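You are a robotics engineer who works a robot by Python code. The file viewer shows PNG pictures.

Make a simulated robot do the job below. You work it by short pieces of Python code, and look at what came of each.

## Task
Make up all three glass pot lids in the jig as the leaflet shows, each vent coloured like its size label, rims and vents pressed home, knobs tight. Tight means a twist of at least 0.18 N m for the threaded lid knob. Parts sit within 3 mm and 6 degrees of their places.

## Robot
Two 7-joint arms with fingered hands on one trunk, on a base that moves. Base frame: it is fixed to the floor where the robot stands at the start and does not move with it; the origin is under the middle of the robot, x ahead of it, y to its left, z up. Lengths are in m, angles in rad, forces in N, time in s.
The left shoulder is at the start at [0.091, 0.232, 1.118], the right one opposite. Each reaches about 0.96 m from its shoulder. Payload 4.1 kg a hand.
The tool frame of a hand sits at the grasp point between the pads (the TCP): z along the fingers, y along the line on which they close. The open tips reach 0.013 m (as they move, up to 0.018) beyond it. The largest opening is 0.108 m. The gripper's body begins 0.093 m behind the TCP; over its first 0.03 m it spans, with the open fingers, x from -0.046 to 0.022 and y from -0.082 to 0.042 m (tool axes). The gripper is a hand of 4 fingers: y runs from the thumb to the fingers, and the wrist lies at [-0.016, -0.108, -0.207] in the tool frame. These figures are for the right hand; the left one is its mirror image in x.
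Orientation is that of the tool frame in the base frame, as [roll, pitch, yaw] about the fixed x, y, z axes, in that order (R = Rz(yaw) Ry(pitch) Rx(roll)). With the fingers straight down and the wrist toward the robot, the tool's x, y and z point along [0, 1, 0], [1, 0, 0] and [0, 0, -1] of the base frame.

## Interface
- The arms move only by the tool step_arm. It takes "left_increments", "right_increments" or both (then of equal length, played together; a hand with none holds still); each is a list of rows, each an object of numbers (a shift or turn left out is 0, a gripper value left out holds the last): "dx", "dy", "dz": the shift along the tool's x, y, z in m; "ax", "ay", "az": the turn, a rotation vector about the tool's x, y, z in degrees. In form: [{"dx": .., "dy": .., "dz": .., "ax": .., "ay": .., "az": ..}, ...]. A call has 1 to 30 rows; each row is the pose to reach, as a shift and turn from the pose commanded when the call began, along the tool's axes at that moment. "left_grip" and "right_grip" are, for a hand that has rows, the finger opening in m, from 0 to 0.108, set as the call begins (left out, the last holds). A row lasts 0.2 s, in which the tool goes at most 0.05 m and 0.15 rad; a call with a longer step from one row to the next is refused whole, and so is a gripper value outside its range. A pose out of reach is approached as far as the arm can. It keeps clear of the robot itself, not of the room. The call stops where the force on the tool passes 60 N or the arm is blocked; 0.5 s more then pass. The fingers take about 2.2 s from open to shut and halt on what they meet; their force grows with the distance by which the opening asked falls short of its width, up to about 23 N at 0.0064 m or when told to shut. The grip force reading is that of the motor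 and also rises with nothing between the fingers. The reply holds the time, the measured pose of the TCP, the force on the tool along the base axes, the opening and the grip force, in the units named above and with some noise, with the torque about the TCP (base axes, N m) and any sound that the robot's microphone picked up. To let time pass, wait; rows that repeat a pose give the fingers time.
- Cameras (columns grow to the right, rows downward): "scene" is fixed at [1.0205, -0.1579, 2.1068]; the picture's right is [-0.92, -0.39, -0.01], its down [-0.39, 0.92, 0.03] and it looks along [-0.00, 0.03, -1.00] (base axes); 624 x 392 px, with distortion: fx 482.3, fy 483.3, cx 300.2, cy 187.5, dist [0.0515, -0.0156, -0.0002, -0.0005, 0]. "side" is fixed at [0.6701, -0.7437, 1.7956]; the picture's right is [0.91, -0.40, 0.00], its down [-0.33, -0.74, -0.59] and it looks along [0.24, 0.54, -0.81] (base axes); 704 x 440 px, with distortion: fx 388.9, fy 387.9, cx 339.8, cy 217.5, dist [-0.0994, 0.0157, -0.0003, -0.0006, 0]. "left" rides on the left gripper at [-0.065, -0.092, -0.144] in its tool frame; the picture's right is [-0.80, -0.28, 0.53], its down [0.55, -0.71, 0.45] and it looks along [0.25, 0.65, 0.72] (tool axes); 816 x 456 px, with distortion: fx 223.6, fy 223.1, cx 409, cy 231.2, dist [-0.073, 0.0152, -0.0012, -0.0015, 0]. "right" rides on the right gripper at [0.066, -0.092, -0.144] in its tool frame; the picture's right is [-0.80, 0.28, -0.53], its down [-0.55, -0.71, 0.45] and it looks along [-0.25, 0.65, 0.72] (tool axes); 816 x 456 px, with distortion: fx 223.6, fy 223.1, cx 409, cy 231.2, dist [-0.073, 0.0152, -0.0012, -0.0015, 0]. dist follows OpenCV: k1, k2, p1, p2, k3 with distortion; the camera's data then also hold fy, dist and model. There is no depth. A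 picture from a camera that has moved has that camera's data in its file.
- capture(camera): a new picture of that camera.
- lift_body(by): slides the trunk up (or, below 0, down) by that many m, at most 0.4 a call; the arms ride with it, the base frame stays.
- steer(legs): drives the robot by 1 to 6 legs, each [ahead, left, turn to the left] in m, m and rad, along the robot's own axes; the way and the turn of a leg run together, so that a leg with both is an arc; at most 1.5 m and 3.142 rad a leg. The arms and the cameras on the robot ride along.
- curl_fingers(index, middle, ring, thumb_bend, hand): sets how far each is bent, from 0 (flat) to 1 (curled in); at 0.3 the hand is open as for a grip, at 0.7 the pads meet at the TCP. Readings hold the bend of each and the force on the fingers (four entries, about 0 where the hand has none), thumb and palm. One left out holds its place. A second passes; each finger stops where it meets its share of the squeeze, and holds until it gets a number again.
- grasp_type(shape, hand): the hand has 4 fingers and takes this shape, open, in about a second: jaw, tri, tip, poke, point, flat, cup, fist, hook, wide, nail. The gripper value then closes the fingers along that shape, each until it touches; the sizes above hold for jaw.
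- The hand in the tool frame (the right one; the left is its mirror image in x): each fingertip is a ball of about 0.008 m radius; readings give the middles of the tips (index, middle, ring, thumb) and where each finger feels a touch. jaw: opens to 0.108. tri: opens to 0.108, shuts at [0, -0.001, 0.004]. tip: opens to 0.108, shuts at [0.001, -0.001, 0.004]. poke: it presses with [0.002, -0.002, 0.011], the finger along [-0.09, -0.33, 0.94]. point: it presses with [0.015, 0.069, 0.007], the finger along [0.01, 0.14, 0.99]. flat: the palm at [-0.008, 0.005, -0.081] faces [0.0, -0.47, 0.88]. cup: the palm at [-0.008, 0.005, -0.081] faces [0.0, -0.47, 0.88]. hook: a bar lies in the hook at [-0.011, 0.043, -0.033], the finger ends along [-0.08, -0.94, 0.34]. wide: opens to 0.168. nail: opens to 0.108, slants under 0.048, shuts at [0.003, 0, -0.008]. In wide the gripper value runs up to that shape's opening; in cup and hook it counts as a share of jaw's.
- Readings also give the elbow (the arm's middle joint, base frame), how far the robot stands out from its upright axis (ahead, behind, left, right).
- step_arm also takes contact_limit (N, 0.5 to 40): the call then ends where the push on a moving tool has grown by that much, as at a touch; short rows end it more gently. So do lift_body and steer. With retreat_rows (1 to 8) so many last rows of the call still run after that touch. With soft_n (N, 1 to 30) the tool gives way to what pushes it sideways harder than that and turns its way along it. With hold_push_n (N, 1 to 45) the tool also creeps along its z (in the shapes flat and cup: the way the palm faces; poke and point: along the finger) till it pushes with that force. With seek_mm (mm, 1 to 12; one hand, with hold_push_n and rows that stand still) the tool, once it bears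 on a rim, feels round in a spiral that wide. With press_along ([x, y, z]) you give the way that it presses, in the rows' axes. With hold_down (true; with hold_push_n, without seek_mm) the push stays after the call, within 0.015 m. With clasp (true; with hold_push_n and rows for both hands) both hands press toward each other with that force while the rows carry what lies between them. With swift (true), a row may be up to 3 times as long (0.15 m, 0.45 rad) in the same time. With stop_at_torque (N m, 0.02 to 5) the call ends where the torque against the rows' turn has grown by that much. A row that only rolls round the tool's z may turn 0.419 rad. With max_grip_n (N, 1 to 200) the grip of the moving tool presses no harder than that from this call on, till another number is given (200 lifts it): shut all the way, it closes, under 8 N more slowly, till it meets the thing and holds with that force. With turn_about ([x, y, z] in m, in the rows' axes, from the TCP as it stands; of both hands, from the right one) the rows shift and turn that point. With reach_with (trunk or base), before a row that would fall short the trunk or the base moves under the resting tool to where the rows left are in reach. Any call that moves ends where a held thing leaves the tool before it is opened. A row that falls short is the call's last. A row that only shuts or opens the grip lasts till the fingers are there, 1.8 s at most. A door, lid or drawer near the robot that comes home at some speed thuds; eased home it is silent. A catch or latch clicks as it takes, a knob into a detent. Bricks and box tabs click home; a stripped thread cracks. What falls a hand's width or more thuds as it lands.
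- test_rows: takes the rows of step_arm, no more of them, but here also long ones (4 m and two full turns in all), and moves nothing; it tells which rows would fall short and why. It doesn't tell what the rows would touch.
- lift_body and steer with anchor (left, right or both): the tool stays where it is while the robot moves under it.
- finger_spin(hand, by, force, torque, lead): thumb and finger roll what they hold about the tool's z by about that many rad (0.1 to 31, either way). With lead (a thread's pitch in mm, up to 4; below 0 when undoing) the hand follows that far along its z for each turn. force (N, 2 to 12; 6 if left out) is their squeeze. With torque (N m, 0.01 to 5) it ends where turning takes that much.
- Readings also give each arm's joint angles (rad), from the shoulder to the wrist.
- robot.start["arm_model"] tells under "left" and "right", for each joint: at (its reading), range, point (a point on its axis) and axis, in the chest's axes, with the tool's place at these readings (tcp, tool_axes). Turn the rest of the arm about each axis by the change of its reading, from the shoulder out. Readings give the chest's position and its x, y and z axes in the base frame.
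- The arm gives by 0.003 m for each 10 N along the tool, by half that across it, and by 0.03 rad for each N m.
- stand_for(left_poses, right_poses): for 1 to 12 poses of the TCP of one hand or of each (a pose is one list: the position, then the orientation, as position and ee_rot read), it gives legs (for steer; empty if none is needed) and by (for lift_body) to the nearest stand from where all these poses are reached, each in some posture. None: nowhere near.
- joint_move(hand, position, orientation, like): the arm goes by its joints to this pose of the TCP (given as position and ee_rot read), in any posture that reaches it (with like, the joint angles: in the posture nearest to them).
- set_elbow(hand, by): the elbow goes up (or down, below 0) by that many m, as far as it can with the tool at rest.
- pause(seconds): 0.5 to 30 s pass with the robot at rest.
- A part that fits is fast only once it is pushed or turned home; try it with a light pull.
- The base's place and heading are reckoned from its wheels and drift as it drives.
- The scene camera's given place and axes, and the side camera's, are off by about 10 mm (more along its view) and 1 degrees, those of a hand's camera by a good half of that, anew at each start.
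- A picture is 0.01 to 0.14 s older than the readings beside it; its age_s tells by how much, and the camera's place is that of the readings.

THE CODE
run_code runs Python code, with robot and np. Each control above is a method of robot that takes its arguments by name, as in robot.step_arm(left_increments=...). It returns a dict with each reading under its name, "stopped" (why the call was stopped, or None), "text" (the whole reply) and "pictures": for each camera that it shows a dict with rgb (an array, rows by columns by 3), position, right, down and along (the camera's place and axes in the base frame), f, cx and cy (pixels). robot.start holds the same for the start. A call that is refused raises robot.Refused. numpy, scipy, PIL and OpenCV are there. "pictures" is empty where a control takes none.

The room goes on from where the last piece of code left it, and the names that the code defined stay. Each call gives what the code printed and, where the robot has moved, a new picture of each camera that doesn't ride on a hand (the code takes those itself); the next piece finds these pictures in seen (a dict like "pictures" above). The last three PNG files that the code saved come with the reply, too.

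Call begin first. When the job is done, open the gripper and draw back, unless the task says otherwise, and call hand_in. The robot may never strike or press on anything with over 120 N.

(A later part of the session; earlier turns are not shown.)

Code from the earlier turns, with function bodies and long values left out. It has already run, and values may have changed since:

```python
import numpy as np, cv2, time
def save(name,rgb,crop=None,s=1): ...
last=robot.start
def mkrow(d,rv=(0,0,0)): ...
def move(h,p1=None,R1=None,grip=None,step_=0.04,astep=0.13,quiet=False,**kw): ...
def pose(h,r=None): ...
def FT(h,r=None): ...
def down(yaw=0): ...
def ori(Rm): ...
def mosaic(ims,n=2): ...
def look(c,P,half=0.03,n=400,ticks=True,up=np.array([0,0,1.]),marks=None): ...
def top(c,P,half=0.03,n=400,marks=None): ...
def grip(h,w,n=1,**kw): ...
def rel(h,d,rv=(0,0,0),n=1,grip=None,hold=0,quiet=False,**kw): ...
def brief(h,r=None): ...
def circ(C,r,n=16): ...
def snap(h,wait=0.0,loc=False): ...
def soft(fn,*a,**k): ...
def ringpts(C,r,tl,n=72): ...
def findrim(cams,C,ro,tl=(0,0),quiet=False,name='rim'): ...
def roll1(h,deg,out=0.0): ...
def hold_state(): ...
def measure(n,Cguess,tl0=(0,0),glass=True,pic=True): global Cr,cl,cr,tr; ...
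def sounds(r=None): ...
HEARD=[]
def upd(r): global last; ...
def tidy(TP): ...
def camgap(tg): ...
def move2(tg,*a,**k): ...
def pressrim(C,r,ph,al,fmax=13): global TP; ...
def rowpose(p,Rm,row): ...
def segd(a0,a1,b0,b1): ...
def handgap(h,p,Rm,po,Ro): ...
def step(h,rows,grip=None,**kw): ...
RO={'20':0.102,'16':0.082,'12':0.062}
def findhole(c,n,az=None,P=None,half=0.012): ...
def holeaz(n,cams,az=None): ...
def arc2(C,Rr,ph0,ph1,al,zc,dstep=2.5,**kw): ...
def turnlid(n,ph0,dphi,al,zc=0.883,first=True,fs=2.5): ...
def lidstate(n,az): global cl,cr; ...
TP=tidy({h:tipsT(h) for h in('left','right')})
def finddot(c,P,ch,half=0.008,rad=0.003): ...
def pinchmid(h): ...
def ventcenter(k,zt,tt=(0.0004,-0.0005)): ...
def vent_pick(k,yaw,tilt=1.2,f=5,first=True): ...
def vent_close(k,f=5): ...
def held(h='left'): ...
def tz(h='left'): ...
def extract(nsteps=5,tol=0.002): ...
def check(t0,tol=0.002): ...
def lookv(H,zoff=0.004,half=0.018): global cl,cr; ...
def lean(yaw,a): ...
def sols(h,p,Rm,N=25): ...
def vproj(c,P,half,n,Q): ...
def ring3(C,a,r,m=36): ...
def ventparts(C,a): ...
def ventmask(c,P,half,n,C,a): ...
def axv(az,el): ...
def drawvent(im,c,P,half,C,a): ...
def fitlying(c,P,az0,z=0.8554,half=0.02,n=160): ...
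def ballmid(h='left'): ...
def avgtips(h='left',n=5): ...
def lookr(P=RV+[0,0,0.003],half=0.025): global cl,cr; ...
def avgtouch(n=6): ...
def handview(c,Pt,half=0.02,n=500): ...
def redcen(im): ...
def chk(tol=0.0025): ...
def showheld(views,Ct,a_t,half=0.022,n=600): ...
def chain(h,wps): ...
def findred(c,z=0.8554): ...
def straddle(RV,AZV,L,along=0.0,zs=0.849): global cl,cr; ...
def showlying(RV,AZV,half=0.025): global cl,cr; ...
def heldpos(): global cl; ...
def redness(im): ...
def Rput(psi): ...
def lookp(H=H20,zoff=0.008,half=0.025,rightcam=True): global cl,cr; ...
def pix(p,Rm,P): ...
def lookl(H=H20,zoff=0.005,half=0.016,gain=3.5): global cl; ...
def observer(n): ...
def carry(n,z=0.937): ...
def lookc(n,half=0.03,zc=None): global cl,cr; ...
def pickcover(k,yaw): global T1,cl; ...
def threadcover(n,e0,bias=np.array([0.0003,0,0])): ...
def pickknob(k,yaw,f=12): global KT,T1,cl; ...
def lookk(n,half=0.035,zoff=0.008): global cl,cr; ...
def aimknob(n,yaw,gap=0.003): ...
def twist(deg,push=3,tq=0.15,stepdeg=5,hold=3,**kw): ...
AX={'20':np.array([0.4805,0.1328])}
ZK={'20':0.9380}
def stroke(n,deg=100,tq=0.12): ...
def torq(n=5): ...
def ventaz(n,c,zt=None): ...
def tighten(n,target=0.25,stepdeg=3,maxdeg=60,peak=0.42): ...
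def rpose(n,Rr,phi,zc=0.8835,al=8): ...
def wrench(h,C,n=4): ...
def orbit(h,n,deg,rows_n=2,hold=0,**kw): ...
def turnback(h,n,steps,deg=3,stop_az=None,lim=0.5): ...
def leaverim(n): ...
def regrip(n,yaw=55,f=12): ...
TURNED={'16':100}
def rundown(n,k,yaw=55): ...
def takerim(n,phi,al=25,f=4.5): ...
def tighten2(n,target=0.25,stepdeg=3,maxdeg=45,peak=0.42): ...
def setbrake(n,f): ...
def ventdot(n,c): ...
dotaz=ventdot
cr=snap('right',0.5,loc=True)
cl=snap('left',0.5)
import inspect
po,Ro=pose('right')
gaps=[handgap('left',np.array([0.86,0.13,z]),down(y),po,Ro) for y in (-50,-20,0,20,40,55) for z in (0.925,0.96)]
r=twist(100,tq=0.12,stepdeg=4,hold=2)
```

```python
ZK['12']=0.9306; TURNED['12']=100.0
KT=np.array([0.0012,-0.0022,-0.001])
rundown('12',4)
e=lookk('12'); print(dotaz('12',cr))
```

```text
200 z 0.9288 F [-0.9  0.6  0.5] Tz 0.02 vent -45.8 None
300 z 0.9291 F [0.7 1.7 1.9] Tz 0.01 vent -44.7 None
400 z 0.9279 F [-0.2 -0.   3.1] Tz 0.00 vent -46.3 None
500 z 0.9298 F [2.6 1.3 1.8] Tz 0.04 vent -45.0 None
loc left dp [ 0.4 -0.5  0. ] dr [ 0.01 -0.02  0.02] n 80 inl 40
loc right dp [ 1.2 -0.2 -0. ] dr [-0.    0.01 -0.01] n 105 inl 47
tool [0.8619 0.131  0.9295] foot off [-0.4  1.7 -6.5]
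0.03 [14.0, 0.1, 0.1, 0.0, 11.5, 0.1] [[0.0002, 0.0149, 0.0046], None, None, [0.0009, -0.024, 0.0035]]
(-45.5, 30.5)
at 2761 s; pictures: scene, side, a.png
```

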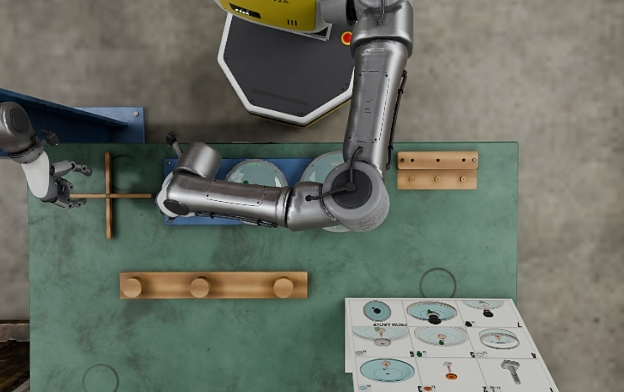

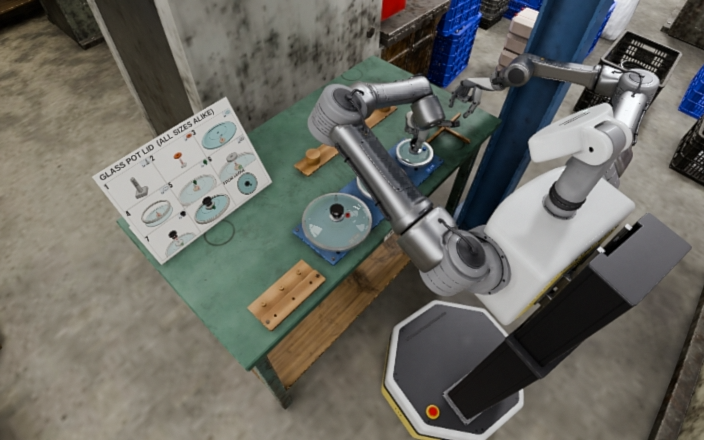

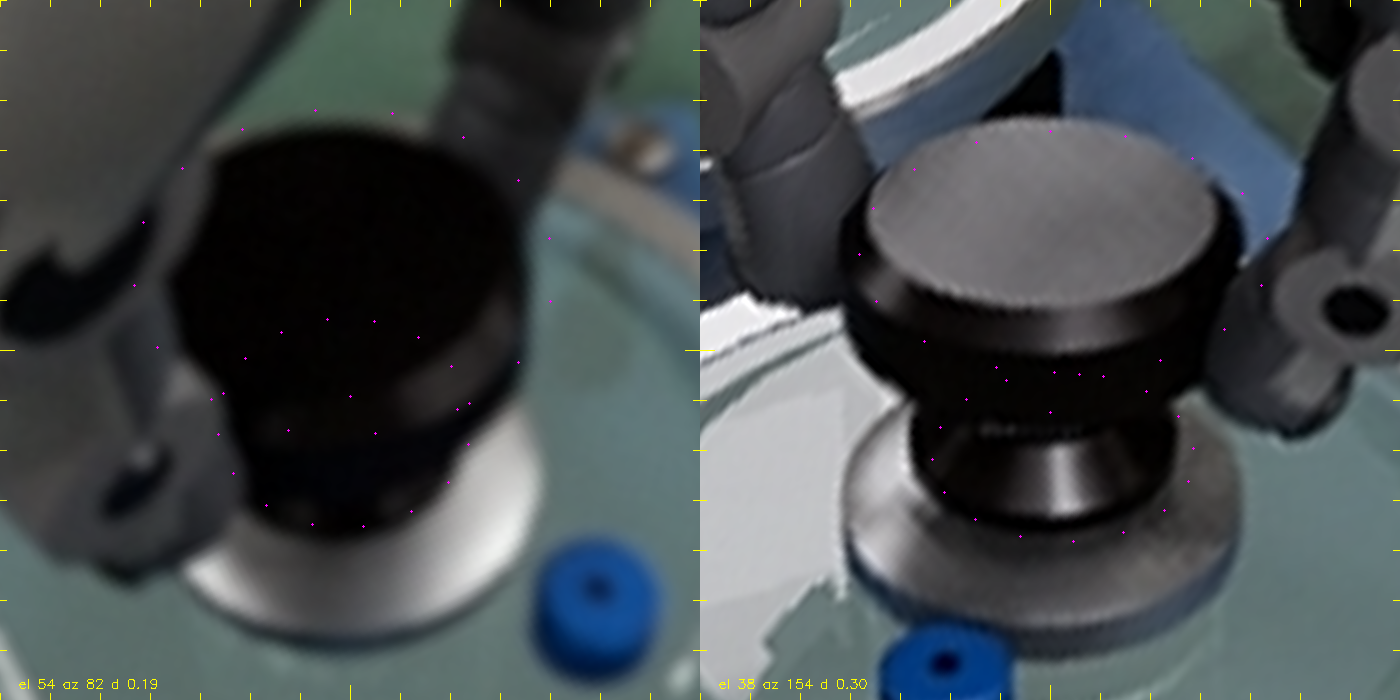

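```python
soft(grip,'left',0.054,2)
e=lookk('12'); print(dotaz('12',cr))
save('b.png',mosaic([look(c,np.r_[AX['12'],0.9],0.08,700,marks=np.r_[circ(np.r_[AX['12'],0.889],0.062),circ(np.r_[AX['12'],0.935],0.0175)]) for c in(cl,cr)]))
```

```text
loc left dp [ 0.3 -0.4  0. ] dr [ 0.    0.01 -0.01] n 78 inl 37
loc right dp [ 1.  -0.1  0.2] dr [ 0.01 -0.03  0.  ] n 107 inl 58
tool [0.861  0.1311 0.928 ] foot off [-1.4  1.7 -8. ]
0.0562 [0.0, 0.0, 0.0, 0.1, 0.1, 0.1] None
(-43.7, 31.3)
at 2763 s; pictures: scene, side, a.png, b.png
```

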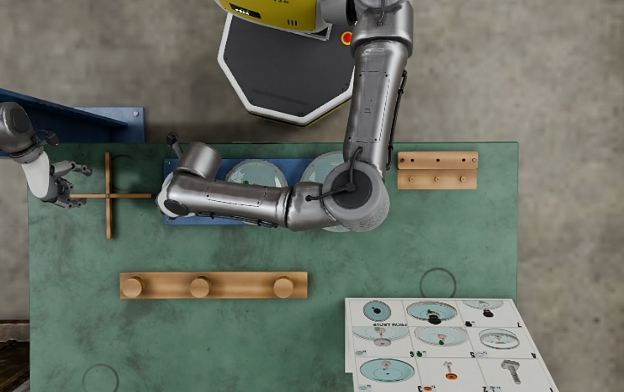

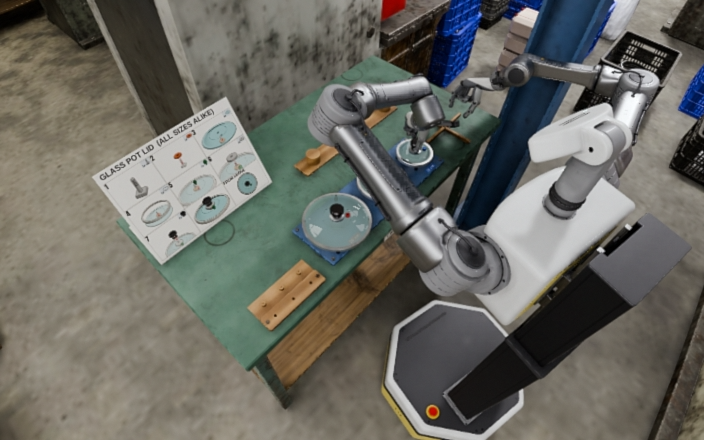

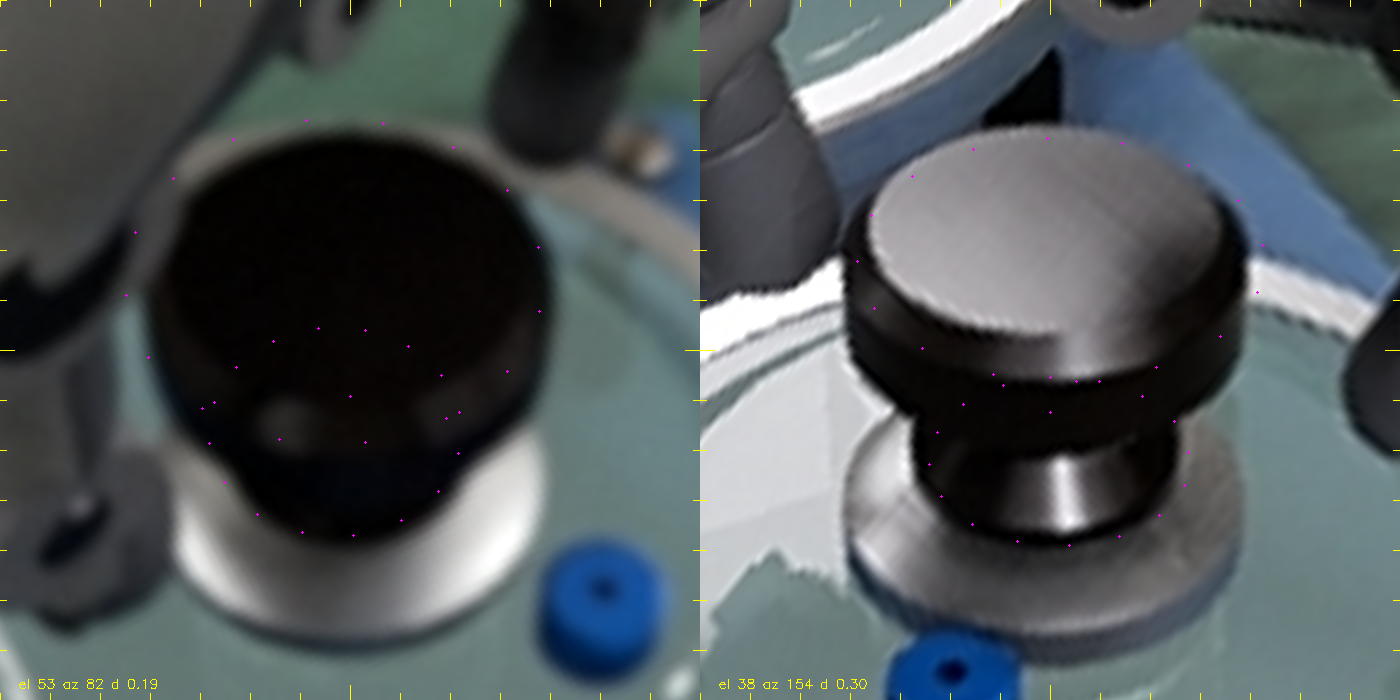

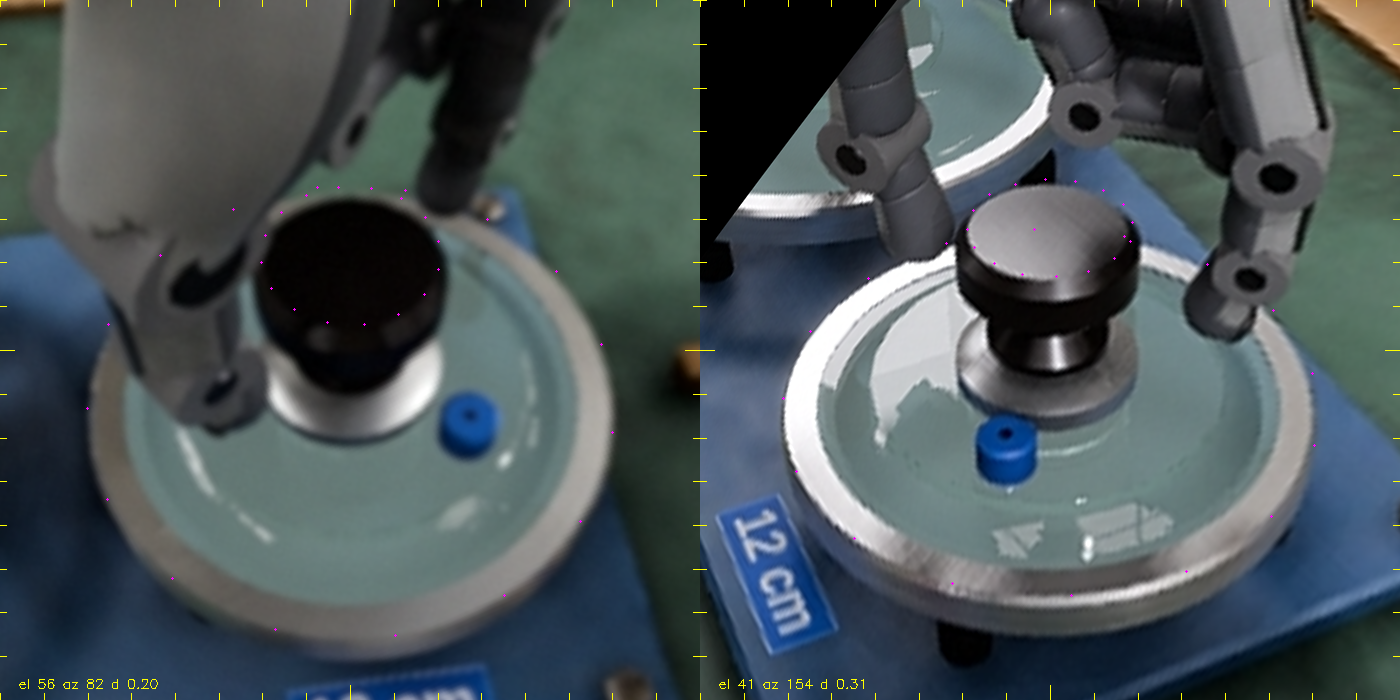

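```python
rundown('12',7)
soft(grip,'left',0.054,2)
e=lookk('12'); print(dotaz('12',cr), ZK)
```

```text
600 z 0.9277 F [1.6 0.5 3. ] Tz 0.04 vent -44.5 None
700 z 0.9293 F [0.5 0.1 2.7] Tz 0.04 vent -42.7 None
800 z 0.9269 F [-0.2  0.2  2.6] Tz 0.04 vent -43.0 None
901 z 0.9274 F [ 2.3 -0.5  2.1] Tz 0.04 vent -44.2 None
1000 z 0.9266 F [-0.1 -1.7  2.6] Tz 0.05 vent -42.4 None
1100 z 0.9258 F [0.7 0.7 2.7] Tz 0.04 vent -44.0 None
1201 z 0.9271 F [ 1.8 -2.   2.3] Tz 0.02 vent -42.2 None
loc left dp [ 0.5 -0.3  0.3] dr [ 0.01 -0.01  0.01] n 75 inl 40
loc right dp [ 1.3 -0.1  0.1] dr [ 0.01 -0.02  0.01] n 112 inl 60
tool [0.8624 0.13   0.9264] foot off [ 0.1  0.7 -9.6]
0.0556 [0.0, 0.1, 0.1, 0.0, 0.1, 0.0] None
(-42.2, 31.6) {'20': 0.9352, '16': 0.931, '12': 0.9275200000000006}
at 2862 s; pictures: scene, side, a.png
```

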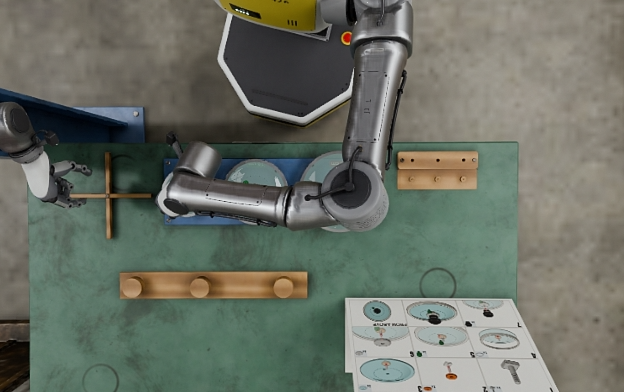

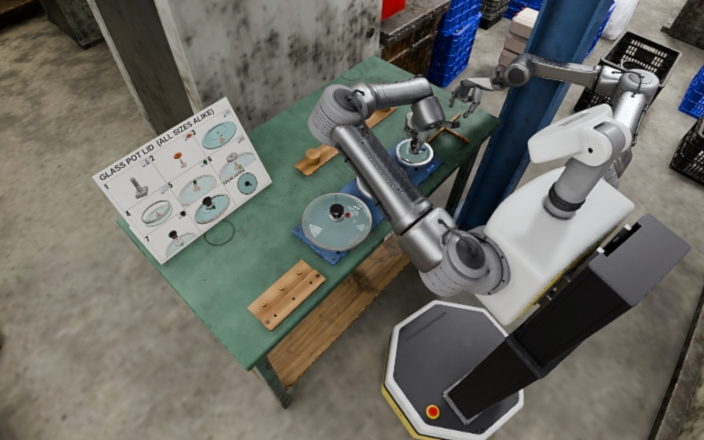

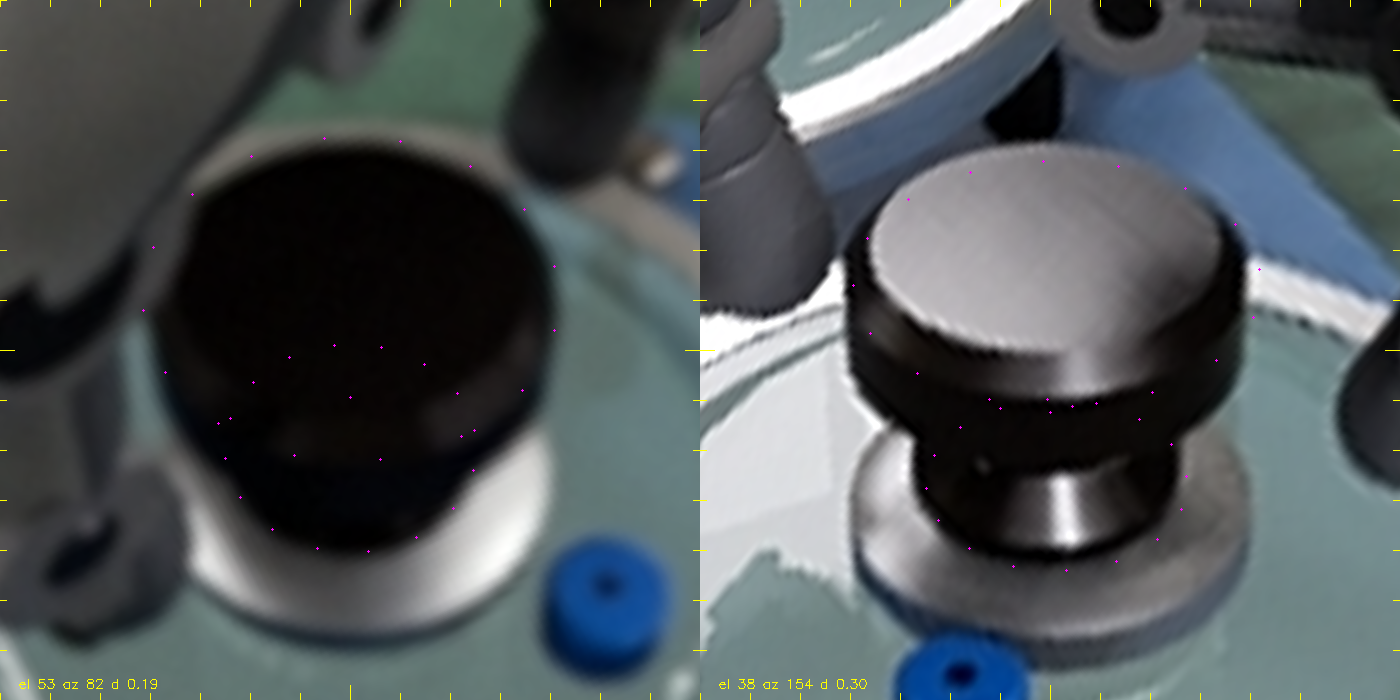

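```python
rundown('12',1)
print(TP)
for phi in (-30,-15,0,15,30):
  for al in (25,35):
    p,Rm=rpose('12',RO['12']+0.0125,phi,al=al)
    print(phi,al,p.round(3),np.round(ori(Rm),1))
    ok=chain('right',[(p,Rm)])
    print('   gaps',[round(handgap('left',np.r_[AX['12'],0.927],down(y),p,Rm),3) for y in (10,0,-10,-20,-40,-60)])
```

```text
1300 z 0.9254 F [ 1.4 -3.   2.4] Tz 0.04 vent -42.9 None
{'left': (array([-0.0001,  0.0333,  0.0043]), array([ 0.0034, -0.0348,  0.0029])), 'right': (array([0.0007, 0.0332, 0.0043]), array([-0.003 , -0.034 ,  0.0029]))}
-30 25 [0.918 0.096 0.887] [ -0.3  25.  -33.5]
[0.918 0.096 0.887] [ 1.01  1.25 -1.    2.24 -2.32  1.19 -1.34] margin 0.27 elbow [ 1.22 -0.23  1.11] wrist [ 0.94 -0.05  1.07]
   gaps [np.float64(-0.02), np.float64(-0.014), np.float64(-0.014), np.float64(-0.022), np.float64(-0.011), np.float64(0.022)]
-30 35 [0.919 0.095 0.887] [ -1.   35.  -33.8]
[0.919 0.095 0.887] [ 0.88  1.31 -0.93  2.25 -2.37  0.99 -1.27] margin 0.26 elbow [ 1.23 -0.27  1.1 ] wrist [ 0.97 -0.07  1.05]
   gaps [np.float64(0.002), np.float64(0.003), np.float64(-0.011), np.float64(-0.015), np.float64(0.01), np.float64(0.032)]
-15 25 [0.925 0.112 0.887] [ -0.3  25.  -18.5]
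[0.925 0.112 0.887] [ 1.    1.3  -1.02  2.09 -2.12  0.89 -1.75] margin 0.43 elbow [ 1.23 -0.25  1.12] wrist [ 0.99 -0.02  1.07]
   gaps [np.float64(-0.013), np.float64(-0.019), np.float64(-0.022), np.float64(-0.017), np.float64(0.013), np.float64(0.026)]
-15 35 [0.925 0.112 0.887] [ -1.   35.  -18.8]
[0.925 0.112 0.887] [ 0.9   1.34 -1.    2.05 -2.04  0.66 -1.78] margin 0.44 elbow [ 1.23 -0.27  1.11] wrist [ 1.02 -0.03  1.05]
   gaps [np.float64(-0.004), np.float64(-0.015), np.float64(-0.012), np.float64(0.001), np.float64(0.032), np.float64(0.03)]
0 25 [0.927 0.129 0.887] [-0.3 25.  -3.5]
[0.927 0.129 0.887] [ 0.99  1.28 -1.06  1.9  -1.77  0.71 -2.31] margin 0.40 elbow [ 1.23 -0.24  1.12] wrist [1.02 0.02 1.07]
   gaps [np.float64(-0.022), np.float64(-0.02), np.float64(-0.011), np.float64(0.005), np.float64(0.027), np.float64(0.024)]
0 35 [0.927 0.129 0.887] [-1.  35.  -3.8]
[0.927 0.129 0.887] [ 0.89  1.29 -1.04  1.83 -1.52  0.57 -2.52] margin 0.38 elbow [ 1.23 -0.26  1.1 ] wrist [1.05 0.02 1.05]
   gaps [np.float64(-0.015), np.float64(-0.006), np.float64(0.01), np.float64(0.028), np.float64(0.031), np.float64(0.028)]
15 25 [0.924 0.146 0.887] [-0.3 25.  11.5]
[0.924 0.146 0.887] [ 0.96  1.19 -1.03  1.71 -1.42  0.75 -2.89] margin 0.12 elbow [ 1.22 -0.22  1.09] wrist [1.05 0.06 1.07]
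   gaps [np.float64(-0.017), np.float64(-0.004), np.float64(0.013), np.float64(0.027), np.float64(0.025), np.float64(0.022)]
15 35 [0.925 0.147 0.887] [-1.  35.  11.2]
fail [0.925  0.1466 0.8871] 9
   gaps [np.float64(0.001), np.float64(0.019), np.float64(0.032), np.float64(0.031), np.float64(0.029), np.float64(0.026)]
30 25 [0.918 0.163 0.887] [-0.3 25.  26.5]
fail [0.9176 0.1625 0.8872] 5
   gaps [np.float64(0.005), np.float64(0.022), np.float64(0.027), np.float64(0.025), np.float64(0.022), np.float64(0.019)]
30 35 [0.918 0.163 0.887] [-1.  35.  26.2]
fail [0.9182 0.1628 0.8871] 4
   gaps [np.float64(0.028), np.float64(0.032), np.float64(0.031), np.float64(0.029), np.float64(0.026), np.float64(0.023)]
at 2875 s; pictures: scene, side
```

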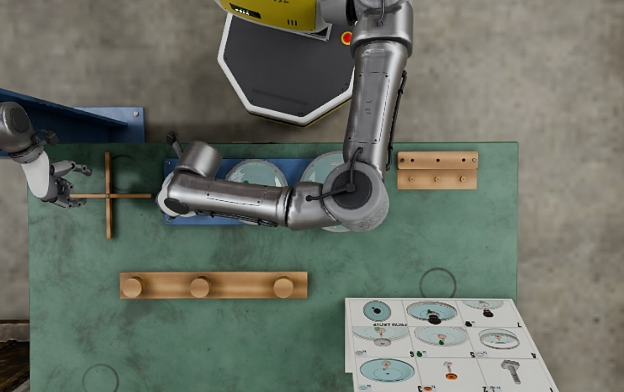

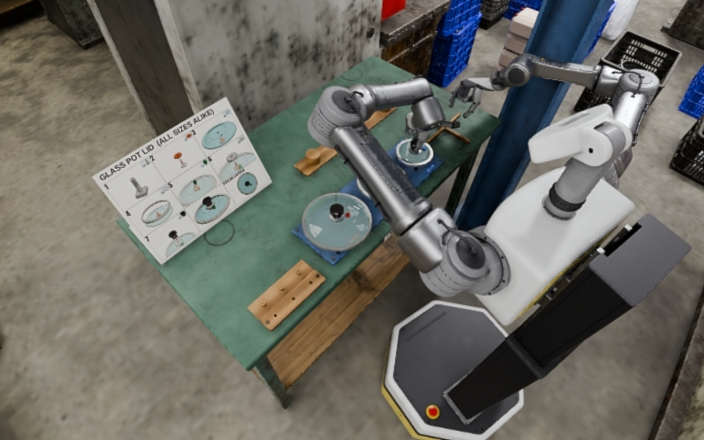

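```python
ZK['12']-=0.00028; regrip('12',55)
for i in range(20):
    rows=[mkrow((0,0,0),(0,0,np.radians(2.5*(j+1)))) for j in range(2)]; rows+=[rows[-1]]
    r=step('left',rows,turn_about=[float(KT[0]),float(KT[1]),0.0]); TURNED['12']+=5
    az=dotaz('12',snap('left',loc=False))[0]; F,t=FT('left')
    print('%.0f'%TURNED['12'],'yaw %.0f'%ori(pose('left')[1])[2],F.round(1),'Tz %.2f'%t[2],'vent',az,r['stopped'])
    if az<-47 or t[2]>0.13 or r['stopped']: break
```

```text
1305 yaw 50 [-0.6 -0.2  0.8] Tz 0.03 vent -42.5 None
1310 yaw 45 [-0.7 -0.   0.2] Tz 0.00 vent -44.2 None
1315 yaw 40 [-0.9  0.5  2.3] Tz 0.07 vent -43.8 None
1320 yaw 35 [-1.5  0.1  1.1] Tz 0.02 vent -43.5 None
1325 yaw 30 [-0.6  0.2  0.6] Tz 0.05 vent -43.5 None
1330 yaw 25 [-0.6  0.3 -0.2] Tz 0.04 vent -44.8 None
1335 yaw 20 [-0.1  1.8 -0.4] Tz 0.07 vent -43.8 None
1340 yaw 15 [-0.   1.7  0.6] Tz 0.01 vent -43.7 None
1345 yaw 10 [-1.8  0.2  0.1] Tz 0.03 vent -45.0 None
1350 yaw 5 [-0.7  0.9  0.2] Tz 0.07 vent -44.7 None
1355 yaw 0 [-0.8  1.9  2.6] Tz 0.05 vent -44.5 None
1360 yaw -5 [-1.9  1.2  0.4] Tz 0.00 vent -44.0 None
1365 yaw -10 [-0.3  2.   0.2] Tz 0.08 vent -45.5 None
1370 yaw -15 [ 2.   1.4 -0.1] Tz 0.04 vent -45.0 None
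1375 yaw -20 [ 1.3 -0.3  0.3] Tz 0.07 vent -46.3 None
1380 yaw -25 [-0.3  1.6  0. ] Tz -0.01 vent -46.5 None
1385 yaw -30 [ 2.4 -0.  -0.2] Tz 0.06 vent -46.8 None
1390 yaw -35 [ 2.   0.4 -0.6] Tz 0.06 vent -47.8 None
at 2903 s; pictures: scene, side
```

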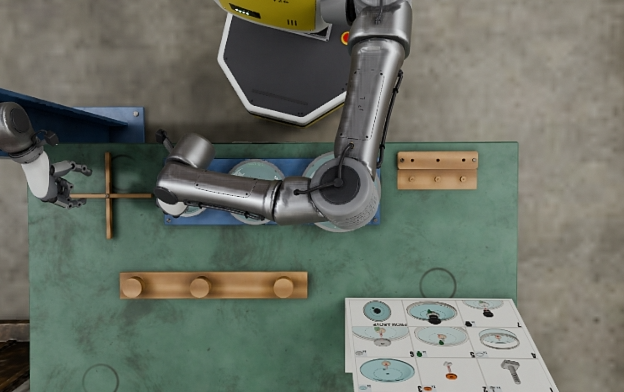

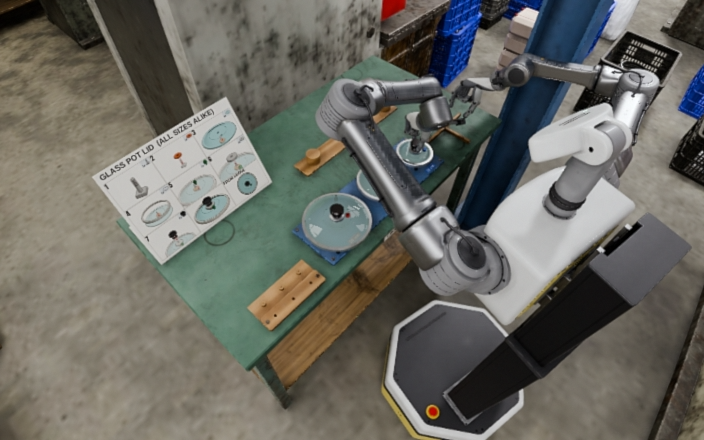

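```python
e=lookk('12'); print(dotaz('12',cr),dotaz('12',cl))
print(chain('left',[(np.r_[AX['12'],0.926],down(y)) for y in (-50,-70,-80)]))
for phi,al in ((5,30),(8,30),(10,28),(5,35),(12,27)):
    p,Rm=rpose('12',RO['12']+0.0125,phi,al=al)
    print(phi,al,p.round(3),np.round(ori(Rm),1))
    ok=chain('right',[(p+[0.01,0,0.06],Rm),(p,Rm)])
    print('   gaps',[round(float(handgap('left',np.r_[AX['12'],0.927],down(y),p,Rm)),3) for y in (-10,-20,-30,-40,-60,-75)],[round(float(handgap('left',np.r_[AX['12'],0.927],down(-35),p+np.array([0.01,0,0.06])*k,Rm)),3) for k in (0.3,0.6,1)])
print(last['right_opening'] if 'right_opening' in last else [k for k in last if k.startswith('right')])
```

```text
loc left dp [-0.   0.1  0.5] dr [ 0.02  0.02 -0.01] n 77 inl 42
loc right dp [ 1.4 -0.3 -0.1] dr [-0.    0.01 -0.02] n 113 inl 64
tool [0.8621 0.1295 0.9273] foot off [-0.1 -0.  -8.7]
0.0354 [11.8, 0.1, 0.0, 0.1, 10.3, 0.1] [[-0.0009, 0.0179, 0.0049], None, None, [0.0035, -0.0226, 0.002]]
(-47.6, 31.7) (-47.6, 31.7)
[0.86  0.129 0.926] [ 1.84  0.56 -1.64  1.7  -1.88  0.85 -2.02] margin 0.82 elbow [0.47 0.12 1.27] wrist [0.77 0.07 1.13]
[0.86  0.129 0.926] [ 1.75  0.61 -1.62  1.63 -1.65  0.68 -2.61] margin 0.39 elbow [0.44 0.14 1.24] wrist [0.75 0.11 1.13]
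[0.86  0.129 0.926] [ 1.68  0.62 -1.57  1.59 -1.49  0.68 -2.96] margin 0.04 elbow [0.43 0.14 1.22] wrist [0.75 0.13 1.13]
True
5 30 [0.927 0.135 0.887] [-0.6 30.   1.4]
[0.937 0.135 0.947] [ 1.    1.32 -1.    1.81 -1.42  0.73 -2.63] margin 0.37 elbow [ 1.23 -0.25  1.13] wrist [1.06 0.03 1.12]
[0.927 0.135 0.887] [ 0.93  1.26 -1.04  1.8  -1.52  0.64 -2.62] margin 0.37 elbow [ 1.23 -0.25  1.1 ] wrist [1.05 0.03 1.06]
   gaps [0.007, 0.025, 0.029, 0.028, 0.025, 0.023] [0.025, 0.024, 0.028]
8 30 [0.926 0.138 0.887] [-0.6 30.   4.4]
[0.936 0.138 0.947] [ 0.99  1.29 -0.99  1.78 -1.36  0.75 -2.73] margin 0.27 elbow [ 1.23 -0.25  1.12] wrist [1.06 0.04 1.12]
[0.926 0.138 0.887] [ 0.92  1.24 -1.03  1.76 -1.44  0.67 -2.74] margin 0.27 elbow [ 1.22 -0.24  1.09] wrist [1.05 0.04 1.06]
   gaps [0.012, 0.03, 0.029, 0.028, 0.025, 0.022] [0.024, 0.024, 0.027]
10 28 [0.926 0.141 0.887] [-0.5 28.   6.4]
[0.936 0.141 0.947] [ 1.01  1.28 -0.99  1.76 -1.37  0.78 -2.77] margin 0.23 elbow [ 1.23 -0.24  1.12] wrist [1.06 0.05 1.12]
[0.926 0.141 0.887] [ 0.94  1.23 -1.03  1.75 -1.45  0.69 -2.77] margin 0.23 elbow [ 1.22 -0.23  1.09] wrist [1.05 0.05 1.06]
   gaps [0.011, 0.029, 0.028, 0.027, 0.024, 0.021] [0.023, 0.023, 0.027]
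5 35 [0.927 0.135 0.887] [-1.  35.   1.2]
[0.937 0.135 0.947] [ 0.94  1.31 -0.97  1.79 -1.31  0.7  -2.72] margin 0.29 elbow [ 1.23 -0.26  1.11] wrist [1.07 0.03 1.11]
[0.927 0.135 0.887] [ 0.87  1.25 -1.02  1.77 -1.38  0.61 -2.73] margin 0.27 elbow [ 1.23 -0.25  1.08] wrist [1.06 0.03 1.05]
   gaps [0.019, 0.032, 0.031, 0.03, 0.027, 0.025] [0.026, 0.025, 0.029]
12 27 [0.925 0.143 0.887] [-0.4 27.   8.5]
[0.935 0.143 0.947] [ 1.02  1.27 -0.99  1.75 -1.36  0.8  -2.82] margin 0.19 elbow [ 1.22 -0.23  1.12] wrist [1.06 0.05 1.13]
[0.925 0.143 0.887] [ 0.95  1.21 -1.03  1.74 -1.44  0.71 -2.82] margin 0.18 elbow [ 1.22 -0.23  1.09] wrist [1.05 0.05 1.06]
   gaps [0.012, 0.028, 0.027, 0.026, 0.023, 0.02] [0.023, 0.022, 0.026]
['right_position', 'right_ee_rot', 'right_ft_force', 'right_mean force', 'right_wrist_torque', 'right_gripper_width', 'right_gripper_force', 'right_shape', 'right_bend', 'right_finger forces', 'right_fingertips', 'right_joint angles', 'right_elbow']
at 2903 s; pictures: scene, side, a.png
```

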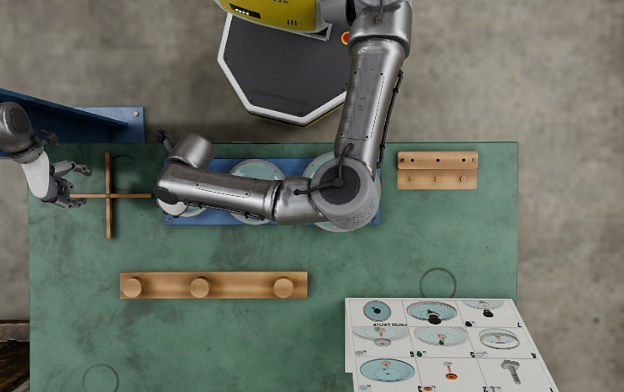

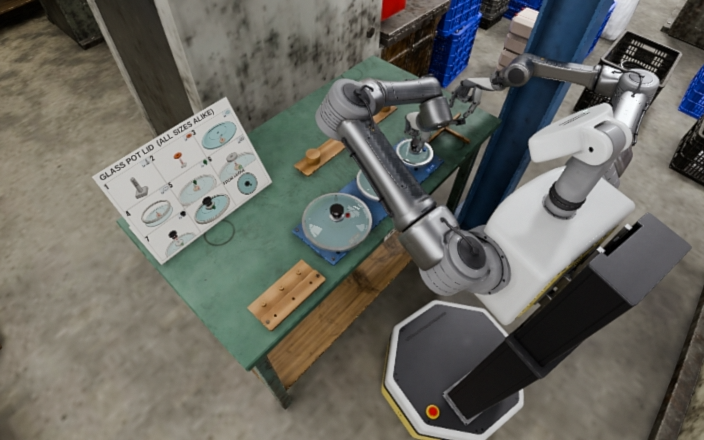

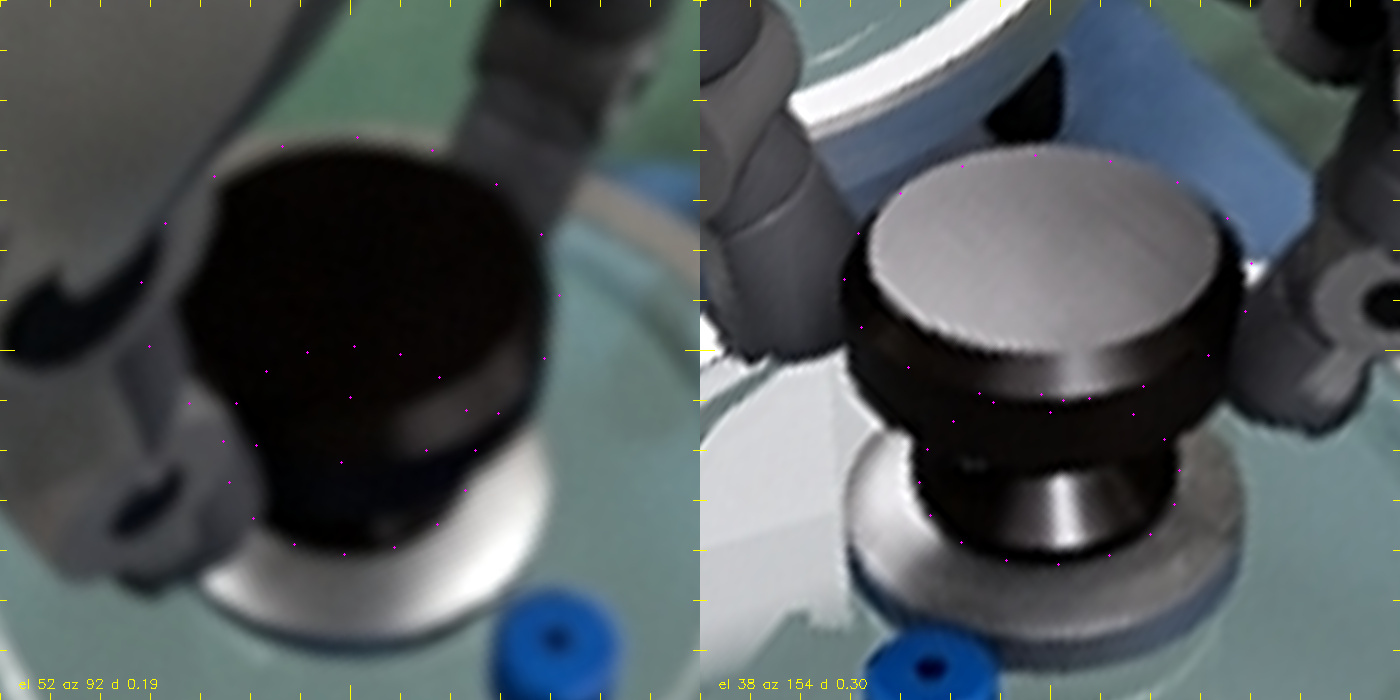

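```python
p,Rm=rpose('12',RO['12']+0.0125,6,al=32)
print(last['right_fingertips'],last['right_gripper_width'],last['right_shape'])
for t in last['right_fingertips']: print((p+Rm@np.array(t)).round(4))
for c in ([-0.051,0.03,-0.05],[-0.051,-0.03,-0.093],[-0.046,-0.082,-0.093]): print((p+Rm@np.array(c)).round(4))
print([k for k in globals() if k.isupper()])
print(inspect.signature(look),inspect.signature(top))
save('a.png',mosaic([look(c,np.array([0.96,0.13,0.87]),0.12,700,marks=np.array([[u,0.128,z] for u in (0.95,1.0,1.05) for z in (0.849,0.859,0.869,0.879,0.889)])) for c in(cl,cr)]))
```

```text
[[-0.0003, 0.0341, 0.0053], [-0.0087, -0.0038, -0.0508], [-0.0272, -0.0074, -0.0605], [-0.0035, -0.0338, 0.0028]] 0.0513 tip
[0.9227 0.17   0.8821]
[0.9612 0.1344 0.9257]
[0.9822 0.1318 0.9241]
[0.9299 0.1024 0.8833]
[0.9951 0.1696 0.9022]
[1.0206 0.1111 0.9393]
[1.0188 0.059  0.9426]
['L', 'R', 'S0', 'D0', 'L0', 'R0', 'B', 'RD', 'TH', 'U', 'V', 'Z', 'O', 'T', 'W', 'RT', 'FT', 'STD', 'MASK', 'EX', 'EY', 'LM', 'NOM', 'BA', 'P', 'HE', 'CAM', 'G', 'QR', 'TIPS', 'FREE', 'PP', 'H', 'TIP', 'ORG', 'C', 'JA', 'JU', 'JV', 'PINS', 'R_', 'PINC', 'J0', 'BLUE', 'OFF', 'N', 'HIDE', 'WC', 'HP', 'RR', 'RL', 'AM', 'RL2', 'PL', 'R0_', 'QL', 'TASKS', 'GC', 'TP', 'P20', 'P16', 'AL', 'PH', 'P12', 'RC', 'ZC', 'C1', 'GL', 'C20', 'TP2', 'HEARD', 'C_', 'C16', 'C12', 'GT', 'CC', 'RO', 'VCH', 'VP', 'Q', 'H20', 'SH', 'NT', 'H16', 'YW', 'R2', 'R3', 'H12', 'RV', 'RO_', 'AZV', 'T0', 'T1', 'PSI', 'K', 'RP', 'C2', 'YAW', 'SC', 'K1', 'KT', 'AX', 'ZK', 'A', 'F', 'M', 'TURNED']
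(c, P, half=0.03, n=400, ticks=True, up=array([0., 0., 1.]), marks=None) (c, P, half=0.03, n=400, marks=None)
at 2903 s; pictures: a.png
```

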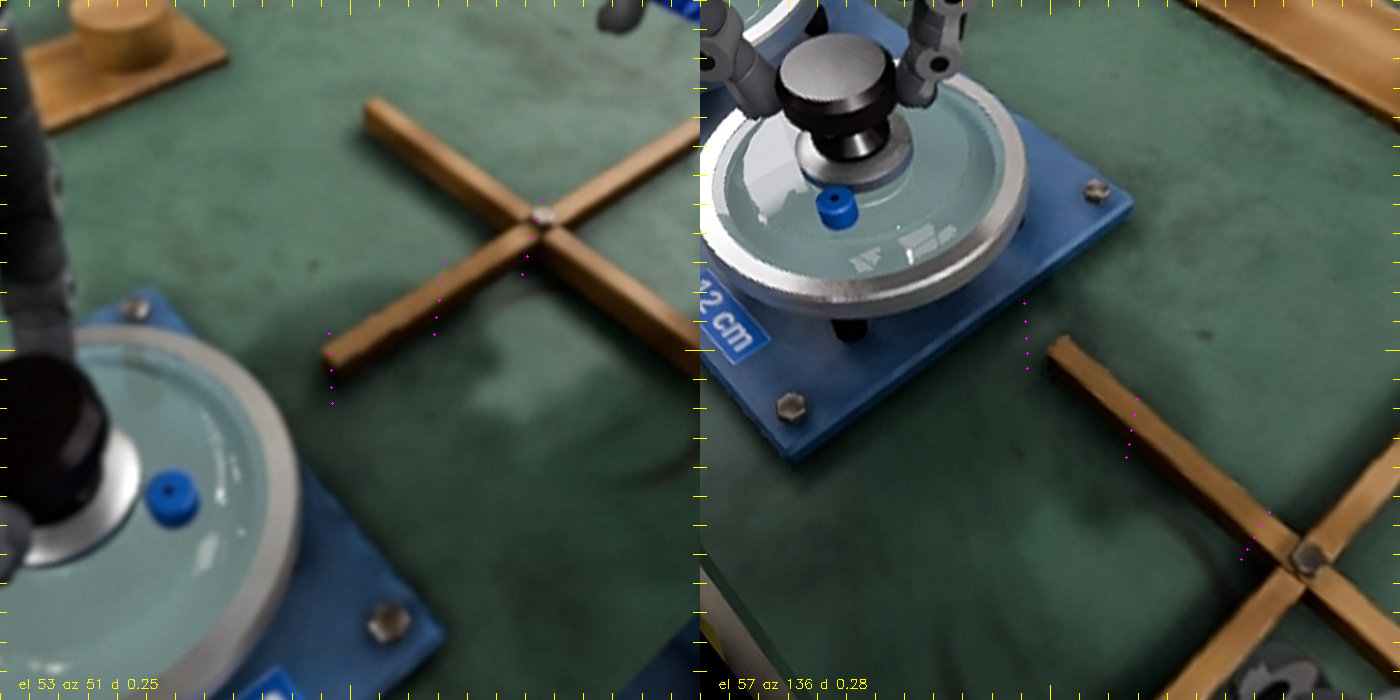

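```python
soft(grip,'left',0.054,2)
takerim('12',6,al=32,f=4.0)
cr=snap('right',0.5,loc=True); cl=snap('left',loc=True); print(dotaz('12',cr),dotaz('12',cl))
save('b.png',mosaic([look(c,np.r_[AX['12'],0.9]+[0.02,0,0],0.09,700,marks=np.r_[circ(np.r_[AX['12'],0.889],0.062)]) for c in(cl,cr)]))
```

```text
[0.937 0.136 0.947] [ 0.97  1.31 -0.98  1.79 -1.35  0.72 -2.7 ] margin 0.30 elbow [ 1.23 -0.25  1.12] wrist [1.07 0.04 1.12]
[0.927 0.136 0.887] [ 0.9   1.25 -1.03  1.77 -1.44  0.64 -2.71] margin 0.30 elbow [ 1.22 -0.25  1.09] wrist [1.06 0.04 1.06]
Fr 4.4 [ 4.5 -1.   1.7] [0.2, 0.0, 0.0, 0.0, 3.7, 0.1] [None, None, None, [0.0017, -0.0312, 0.0057]]
loc right dp [-0.1  1.1  0.2] dr [ 0.06 -0.05  0.02] n 163 inl 91
loc left dp [-0.2  0.2  0.8] dr [0.02 0.01 0.02] n 79 inl 37
(-49.5, 30.8) (-49.2, 30.6)
at 2921 s; pictures: scene, side, b.png
```

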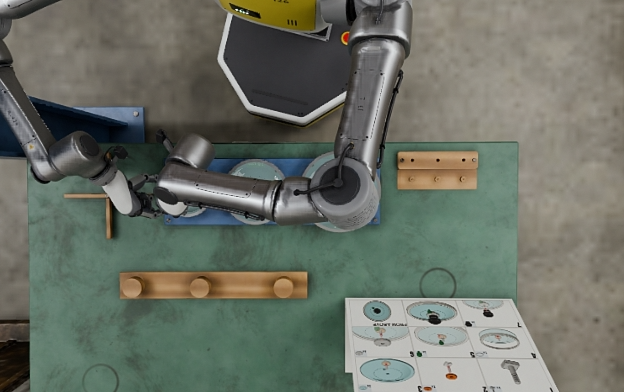

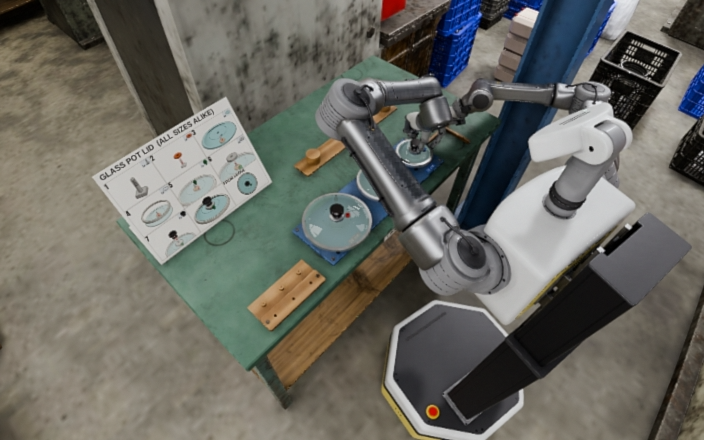

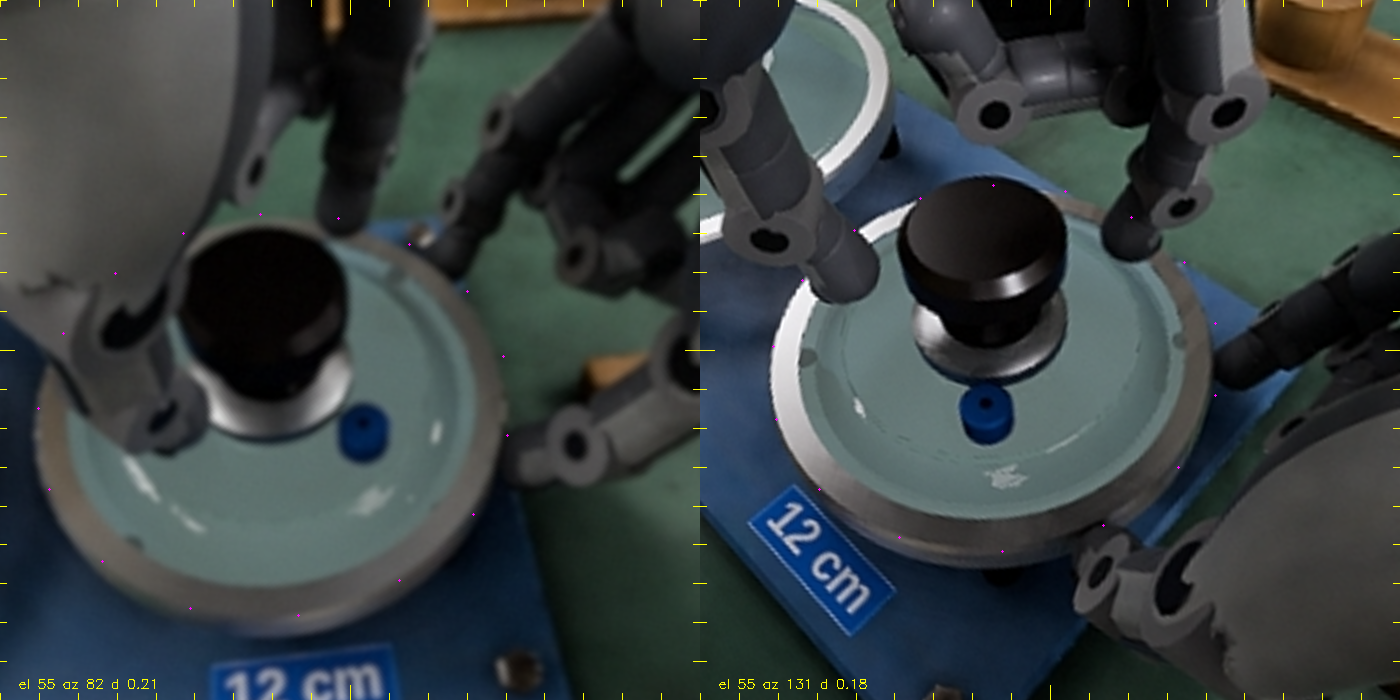

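```python
ZK['12']=0.9268
regrip('12',-20,f=21); brief('left'); held()
setbrake('12',7)
log=tighten2('12',0.32,4,52); TURNED['12']+=log[-1][0]; print(TURNED, HEARD[-2:])
```

```text
left t 2926.0 p [0.8618 0.1301 0.9262] ori [ -0.15  -0.23 -19.83] F [-0.1 -1.2  0.1] T [-0.06  0.05 -0.01] w 0.0303 gf 20.9 stop  stops so far: 1, the hardest at 73 N
0.0303 [19.6, 0.1, 0.0, 0.1, 21.0, 0.0] [[-0.0002, 0.0174, 0.0044], None, None, [0.0009, -0.022, 0.002]]
brake [ 7.5 -0.7  0.7] 0.05 [1.8, 0.0, 0.0, 0.0, 5.5, 0.0]
4 yaw -23.5 Tz 0.145 (0.17) rim M -0.059 Fr [ 8.  -2.4  0.7] Fl [-2.  -2.5  0.8] vent -50.8 None
8 yaw -27.6 Tz 0.148 (0.14) rim M -0.048 Fr [ 8.  -2.6  1. ] Fl [-2.6 -1.5  0.2] vent -50.8 None
12 yaw -31.4 Tz 0.165 (0.18) rim M -0.058 Fr [ 7.7 -2.4  0.9] Fl [-1.8 -1.6  0.5] vent -51.1 None
16 yaw -35.3 Tz 0.158 (0.16) rim M -0.080 Fr [ 8.  -3.   0.2] Fl [-2.6 -2.9  0.3] vent -51.1 None
20 yaw -39.4 Tz 0.188 (0.18) rim M -0.111 Fr [ 7.9 -3.2  0.8] Fl [-1.7 -1.5 -0.5] vent -51.1 None
24 yaw -43.6 Tz 0.110 (0.11) rim M -0.041 Fr [ 7.5 -2.4  0.5] Fl [ 0.2 -2.3 -1.1] vent -51.4 None
28 yaw -47.6 Tz 0.103 (0.09) rim M -0.063 Fr [ 7.7 -2.   1.5] Fl [-0.5  0.1 -0.7] vent -50.7 None
32 yaw -51.8 Tz 0.065 (0.08) rim M -0.032 Fr [ 7.4 -1.7  1. ] Fl [-0.9 -2.4  1.3] vent -50.7 None
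36 yaw -55.5 Tz 0.130 (0.13) rim M -0.085 Fr [ 7.4 -2.   0.6] Fl [ 0.2 -3.  -0.3] vent -51.0 None
40 yaw -59.4 Tz 0.125 (0.13) rim M -0.079 Fr [ 7.7 -2.1  0.9] Fl [-1.9 -2.8  0.8] vent -51.1 None
44 yaw -63.6 Tz 0.120 (0.16) rim M -0.071 Fr [ 7.8 -2.5  1.6] Fl [-1.  -2.4  0. ] vent -51.0 None
48 yaw -67.5 Tz 0.128 (0.16) rim M -0.107 Fr [ 7.2 -2.6  0.3] Fl [-1.3 -0.7 -0.7] vent -50.8 None
52 yaw -71.5 Tz 0.138 (0.13) rim M -0.099 Fr [ 7.4 -2.7  0.8] Fl [-1.8 -1.9 -1.2] vent -50.8 None
{'16': np.float64(1391.72), '12': np.float64(1442.34)} [(1343.9, 'heard: snap'), (1551.8, 'heard: snap')]
at 2972 s; pictures: scene, side
```

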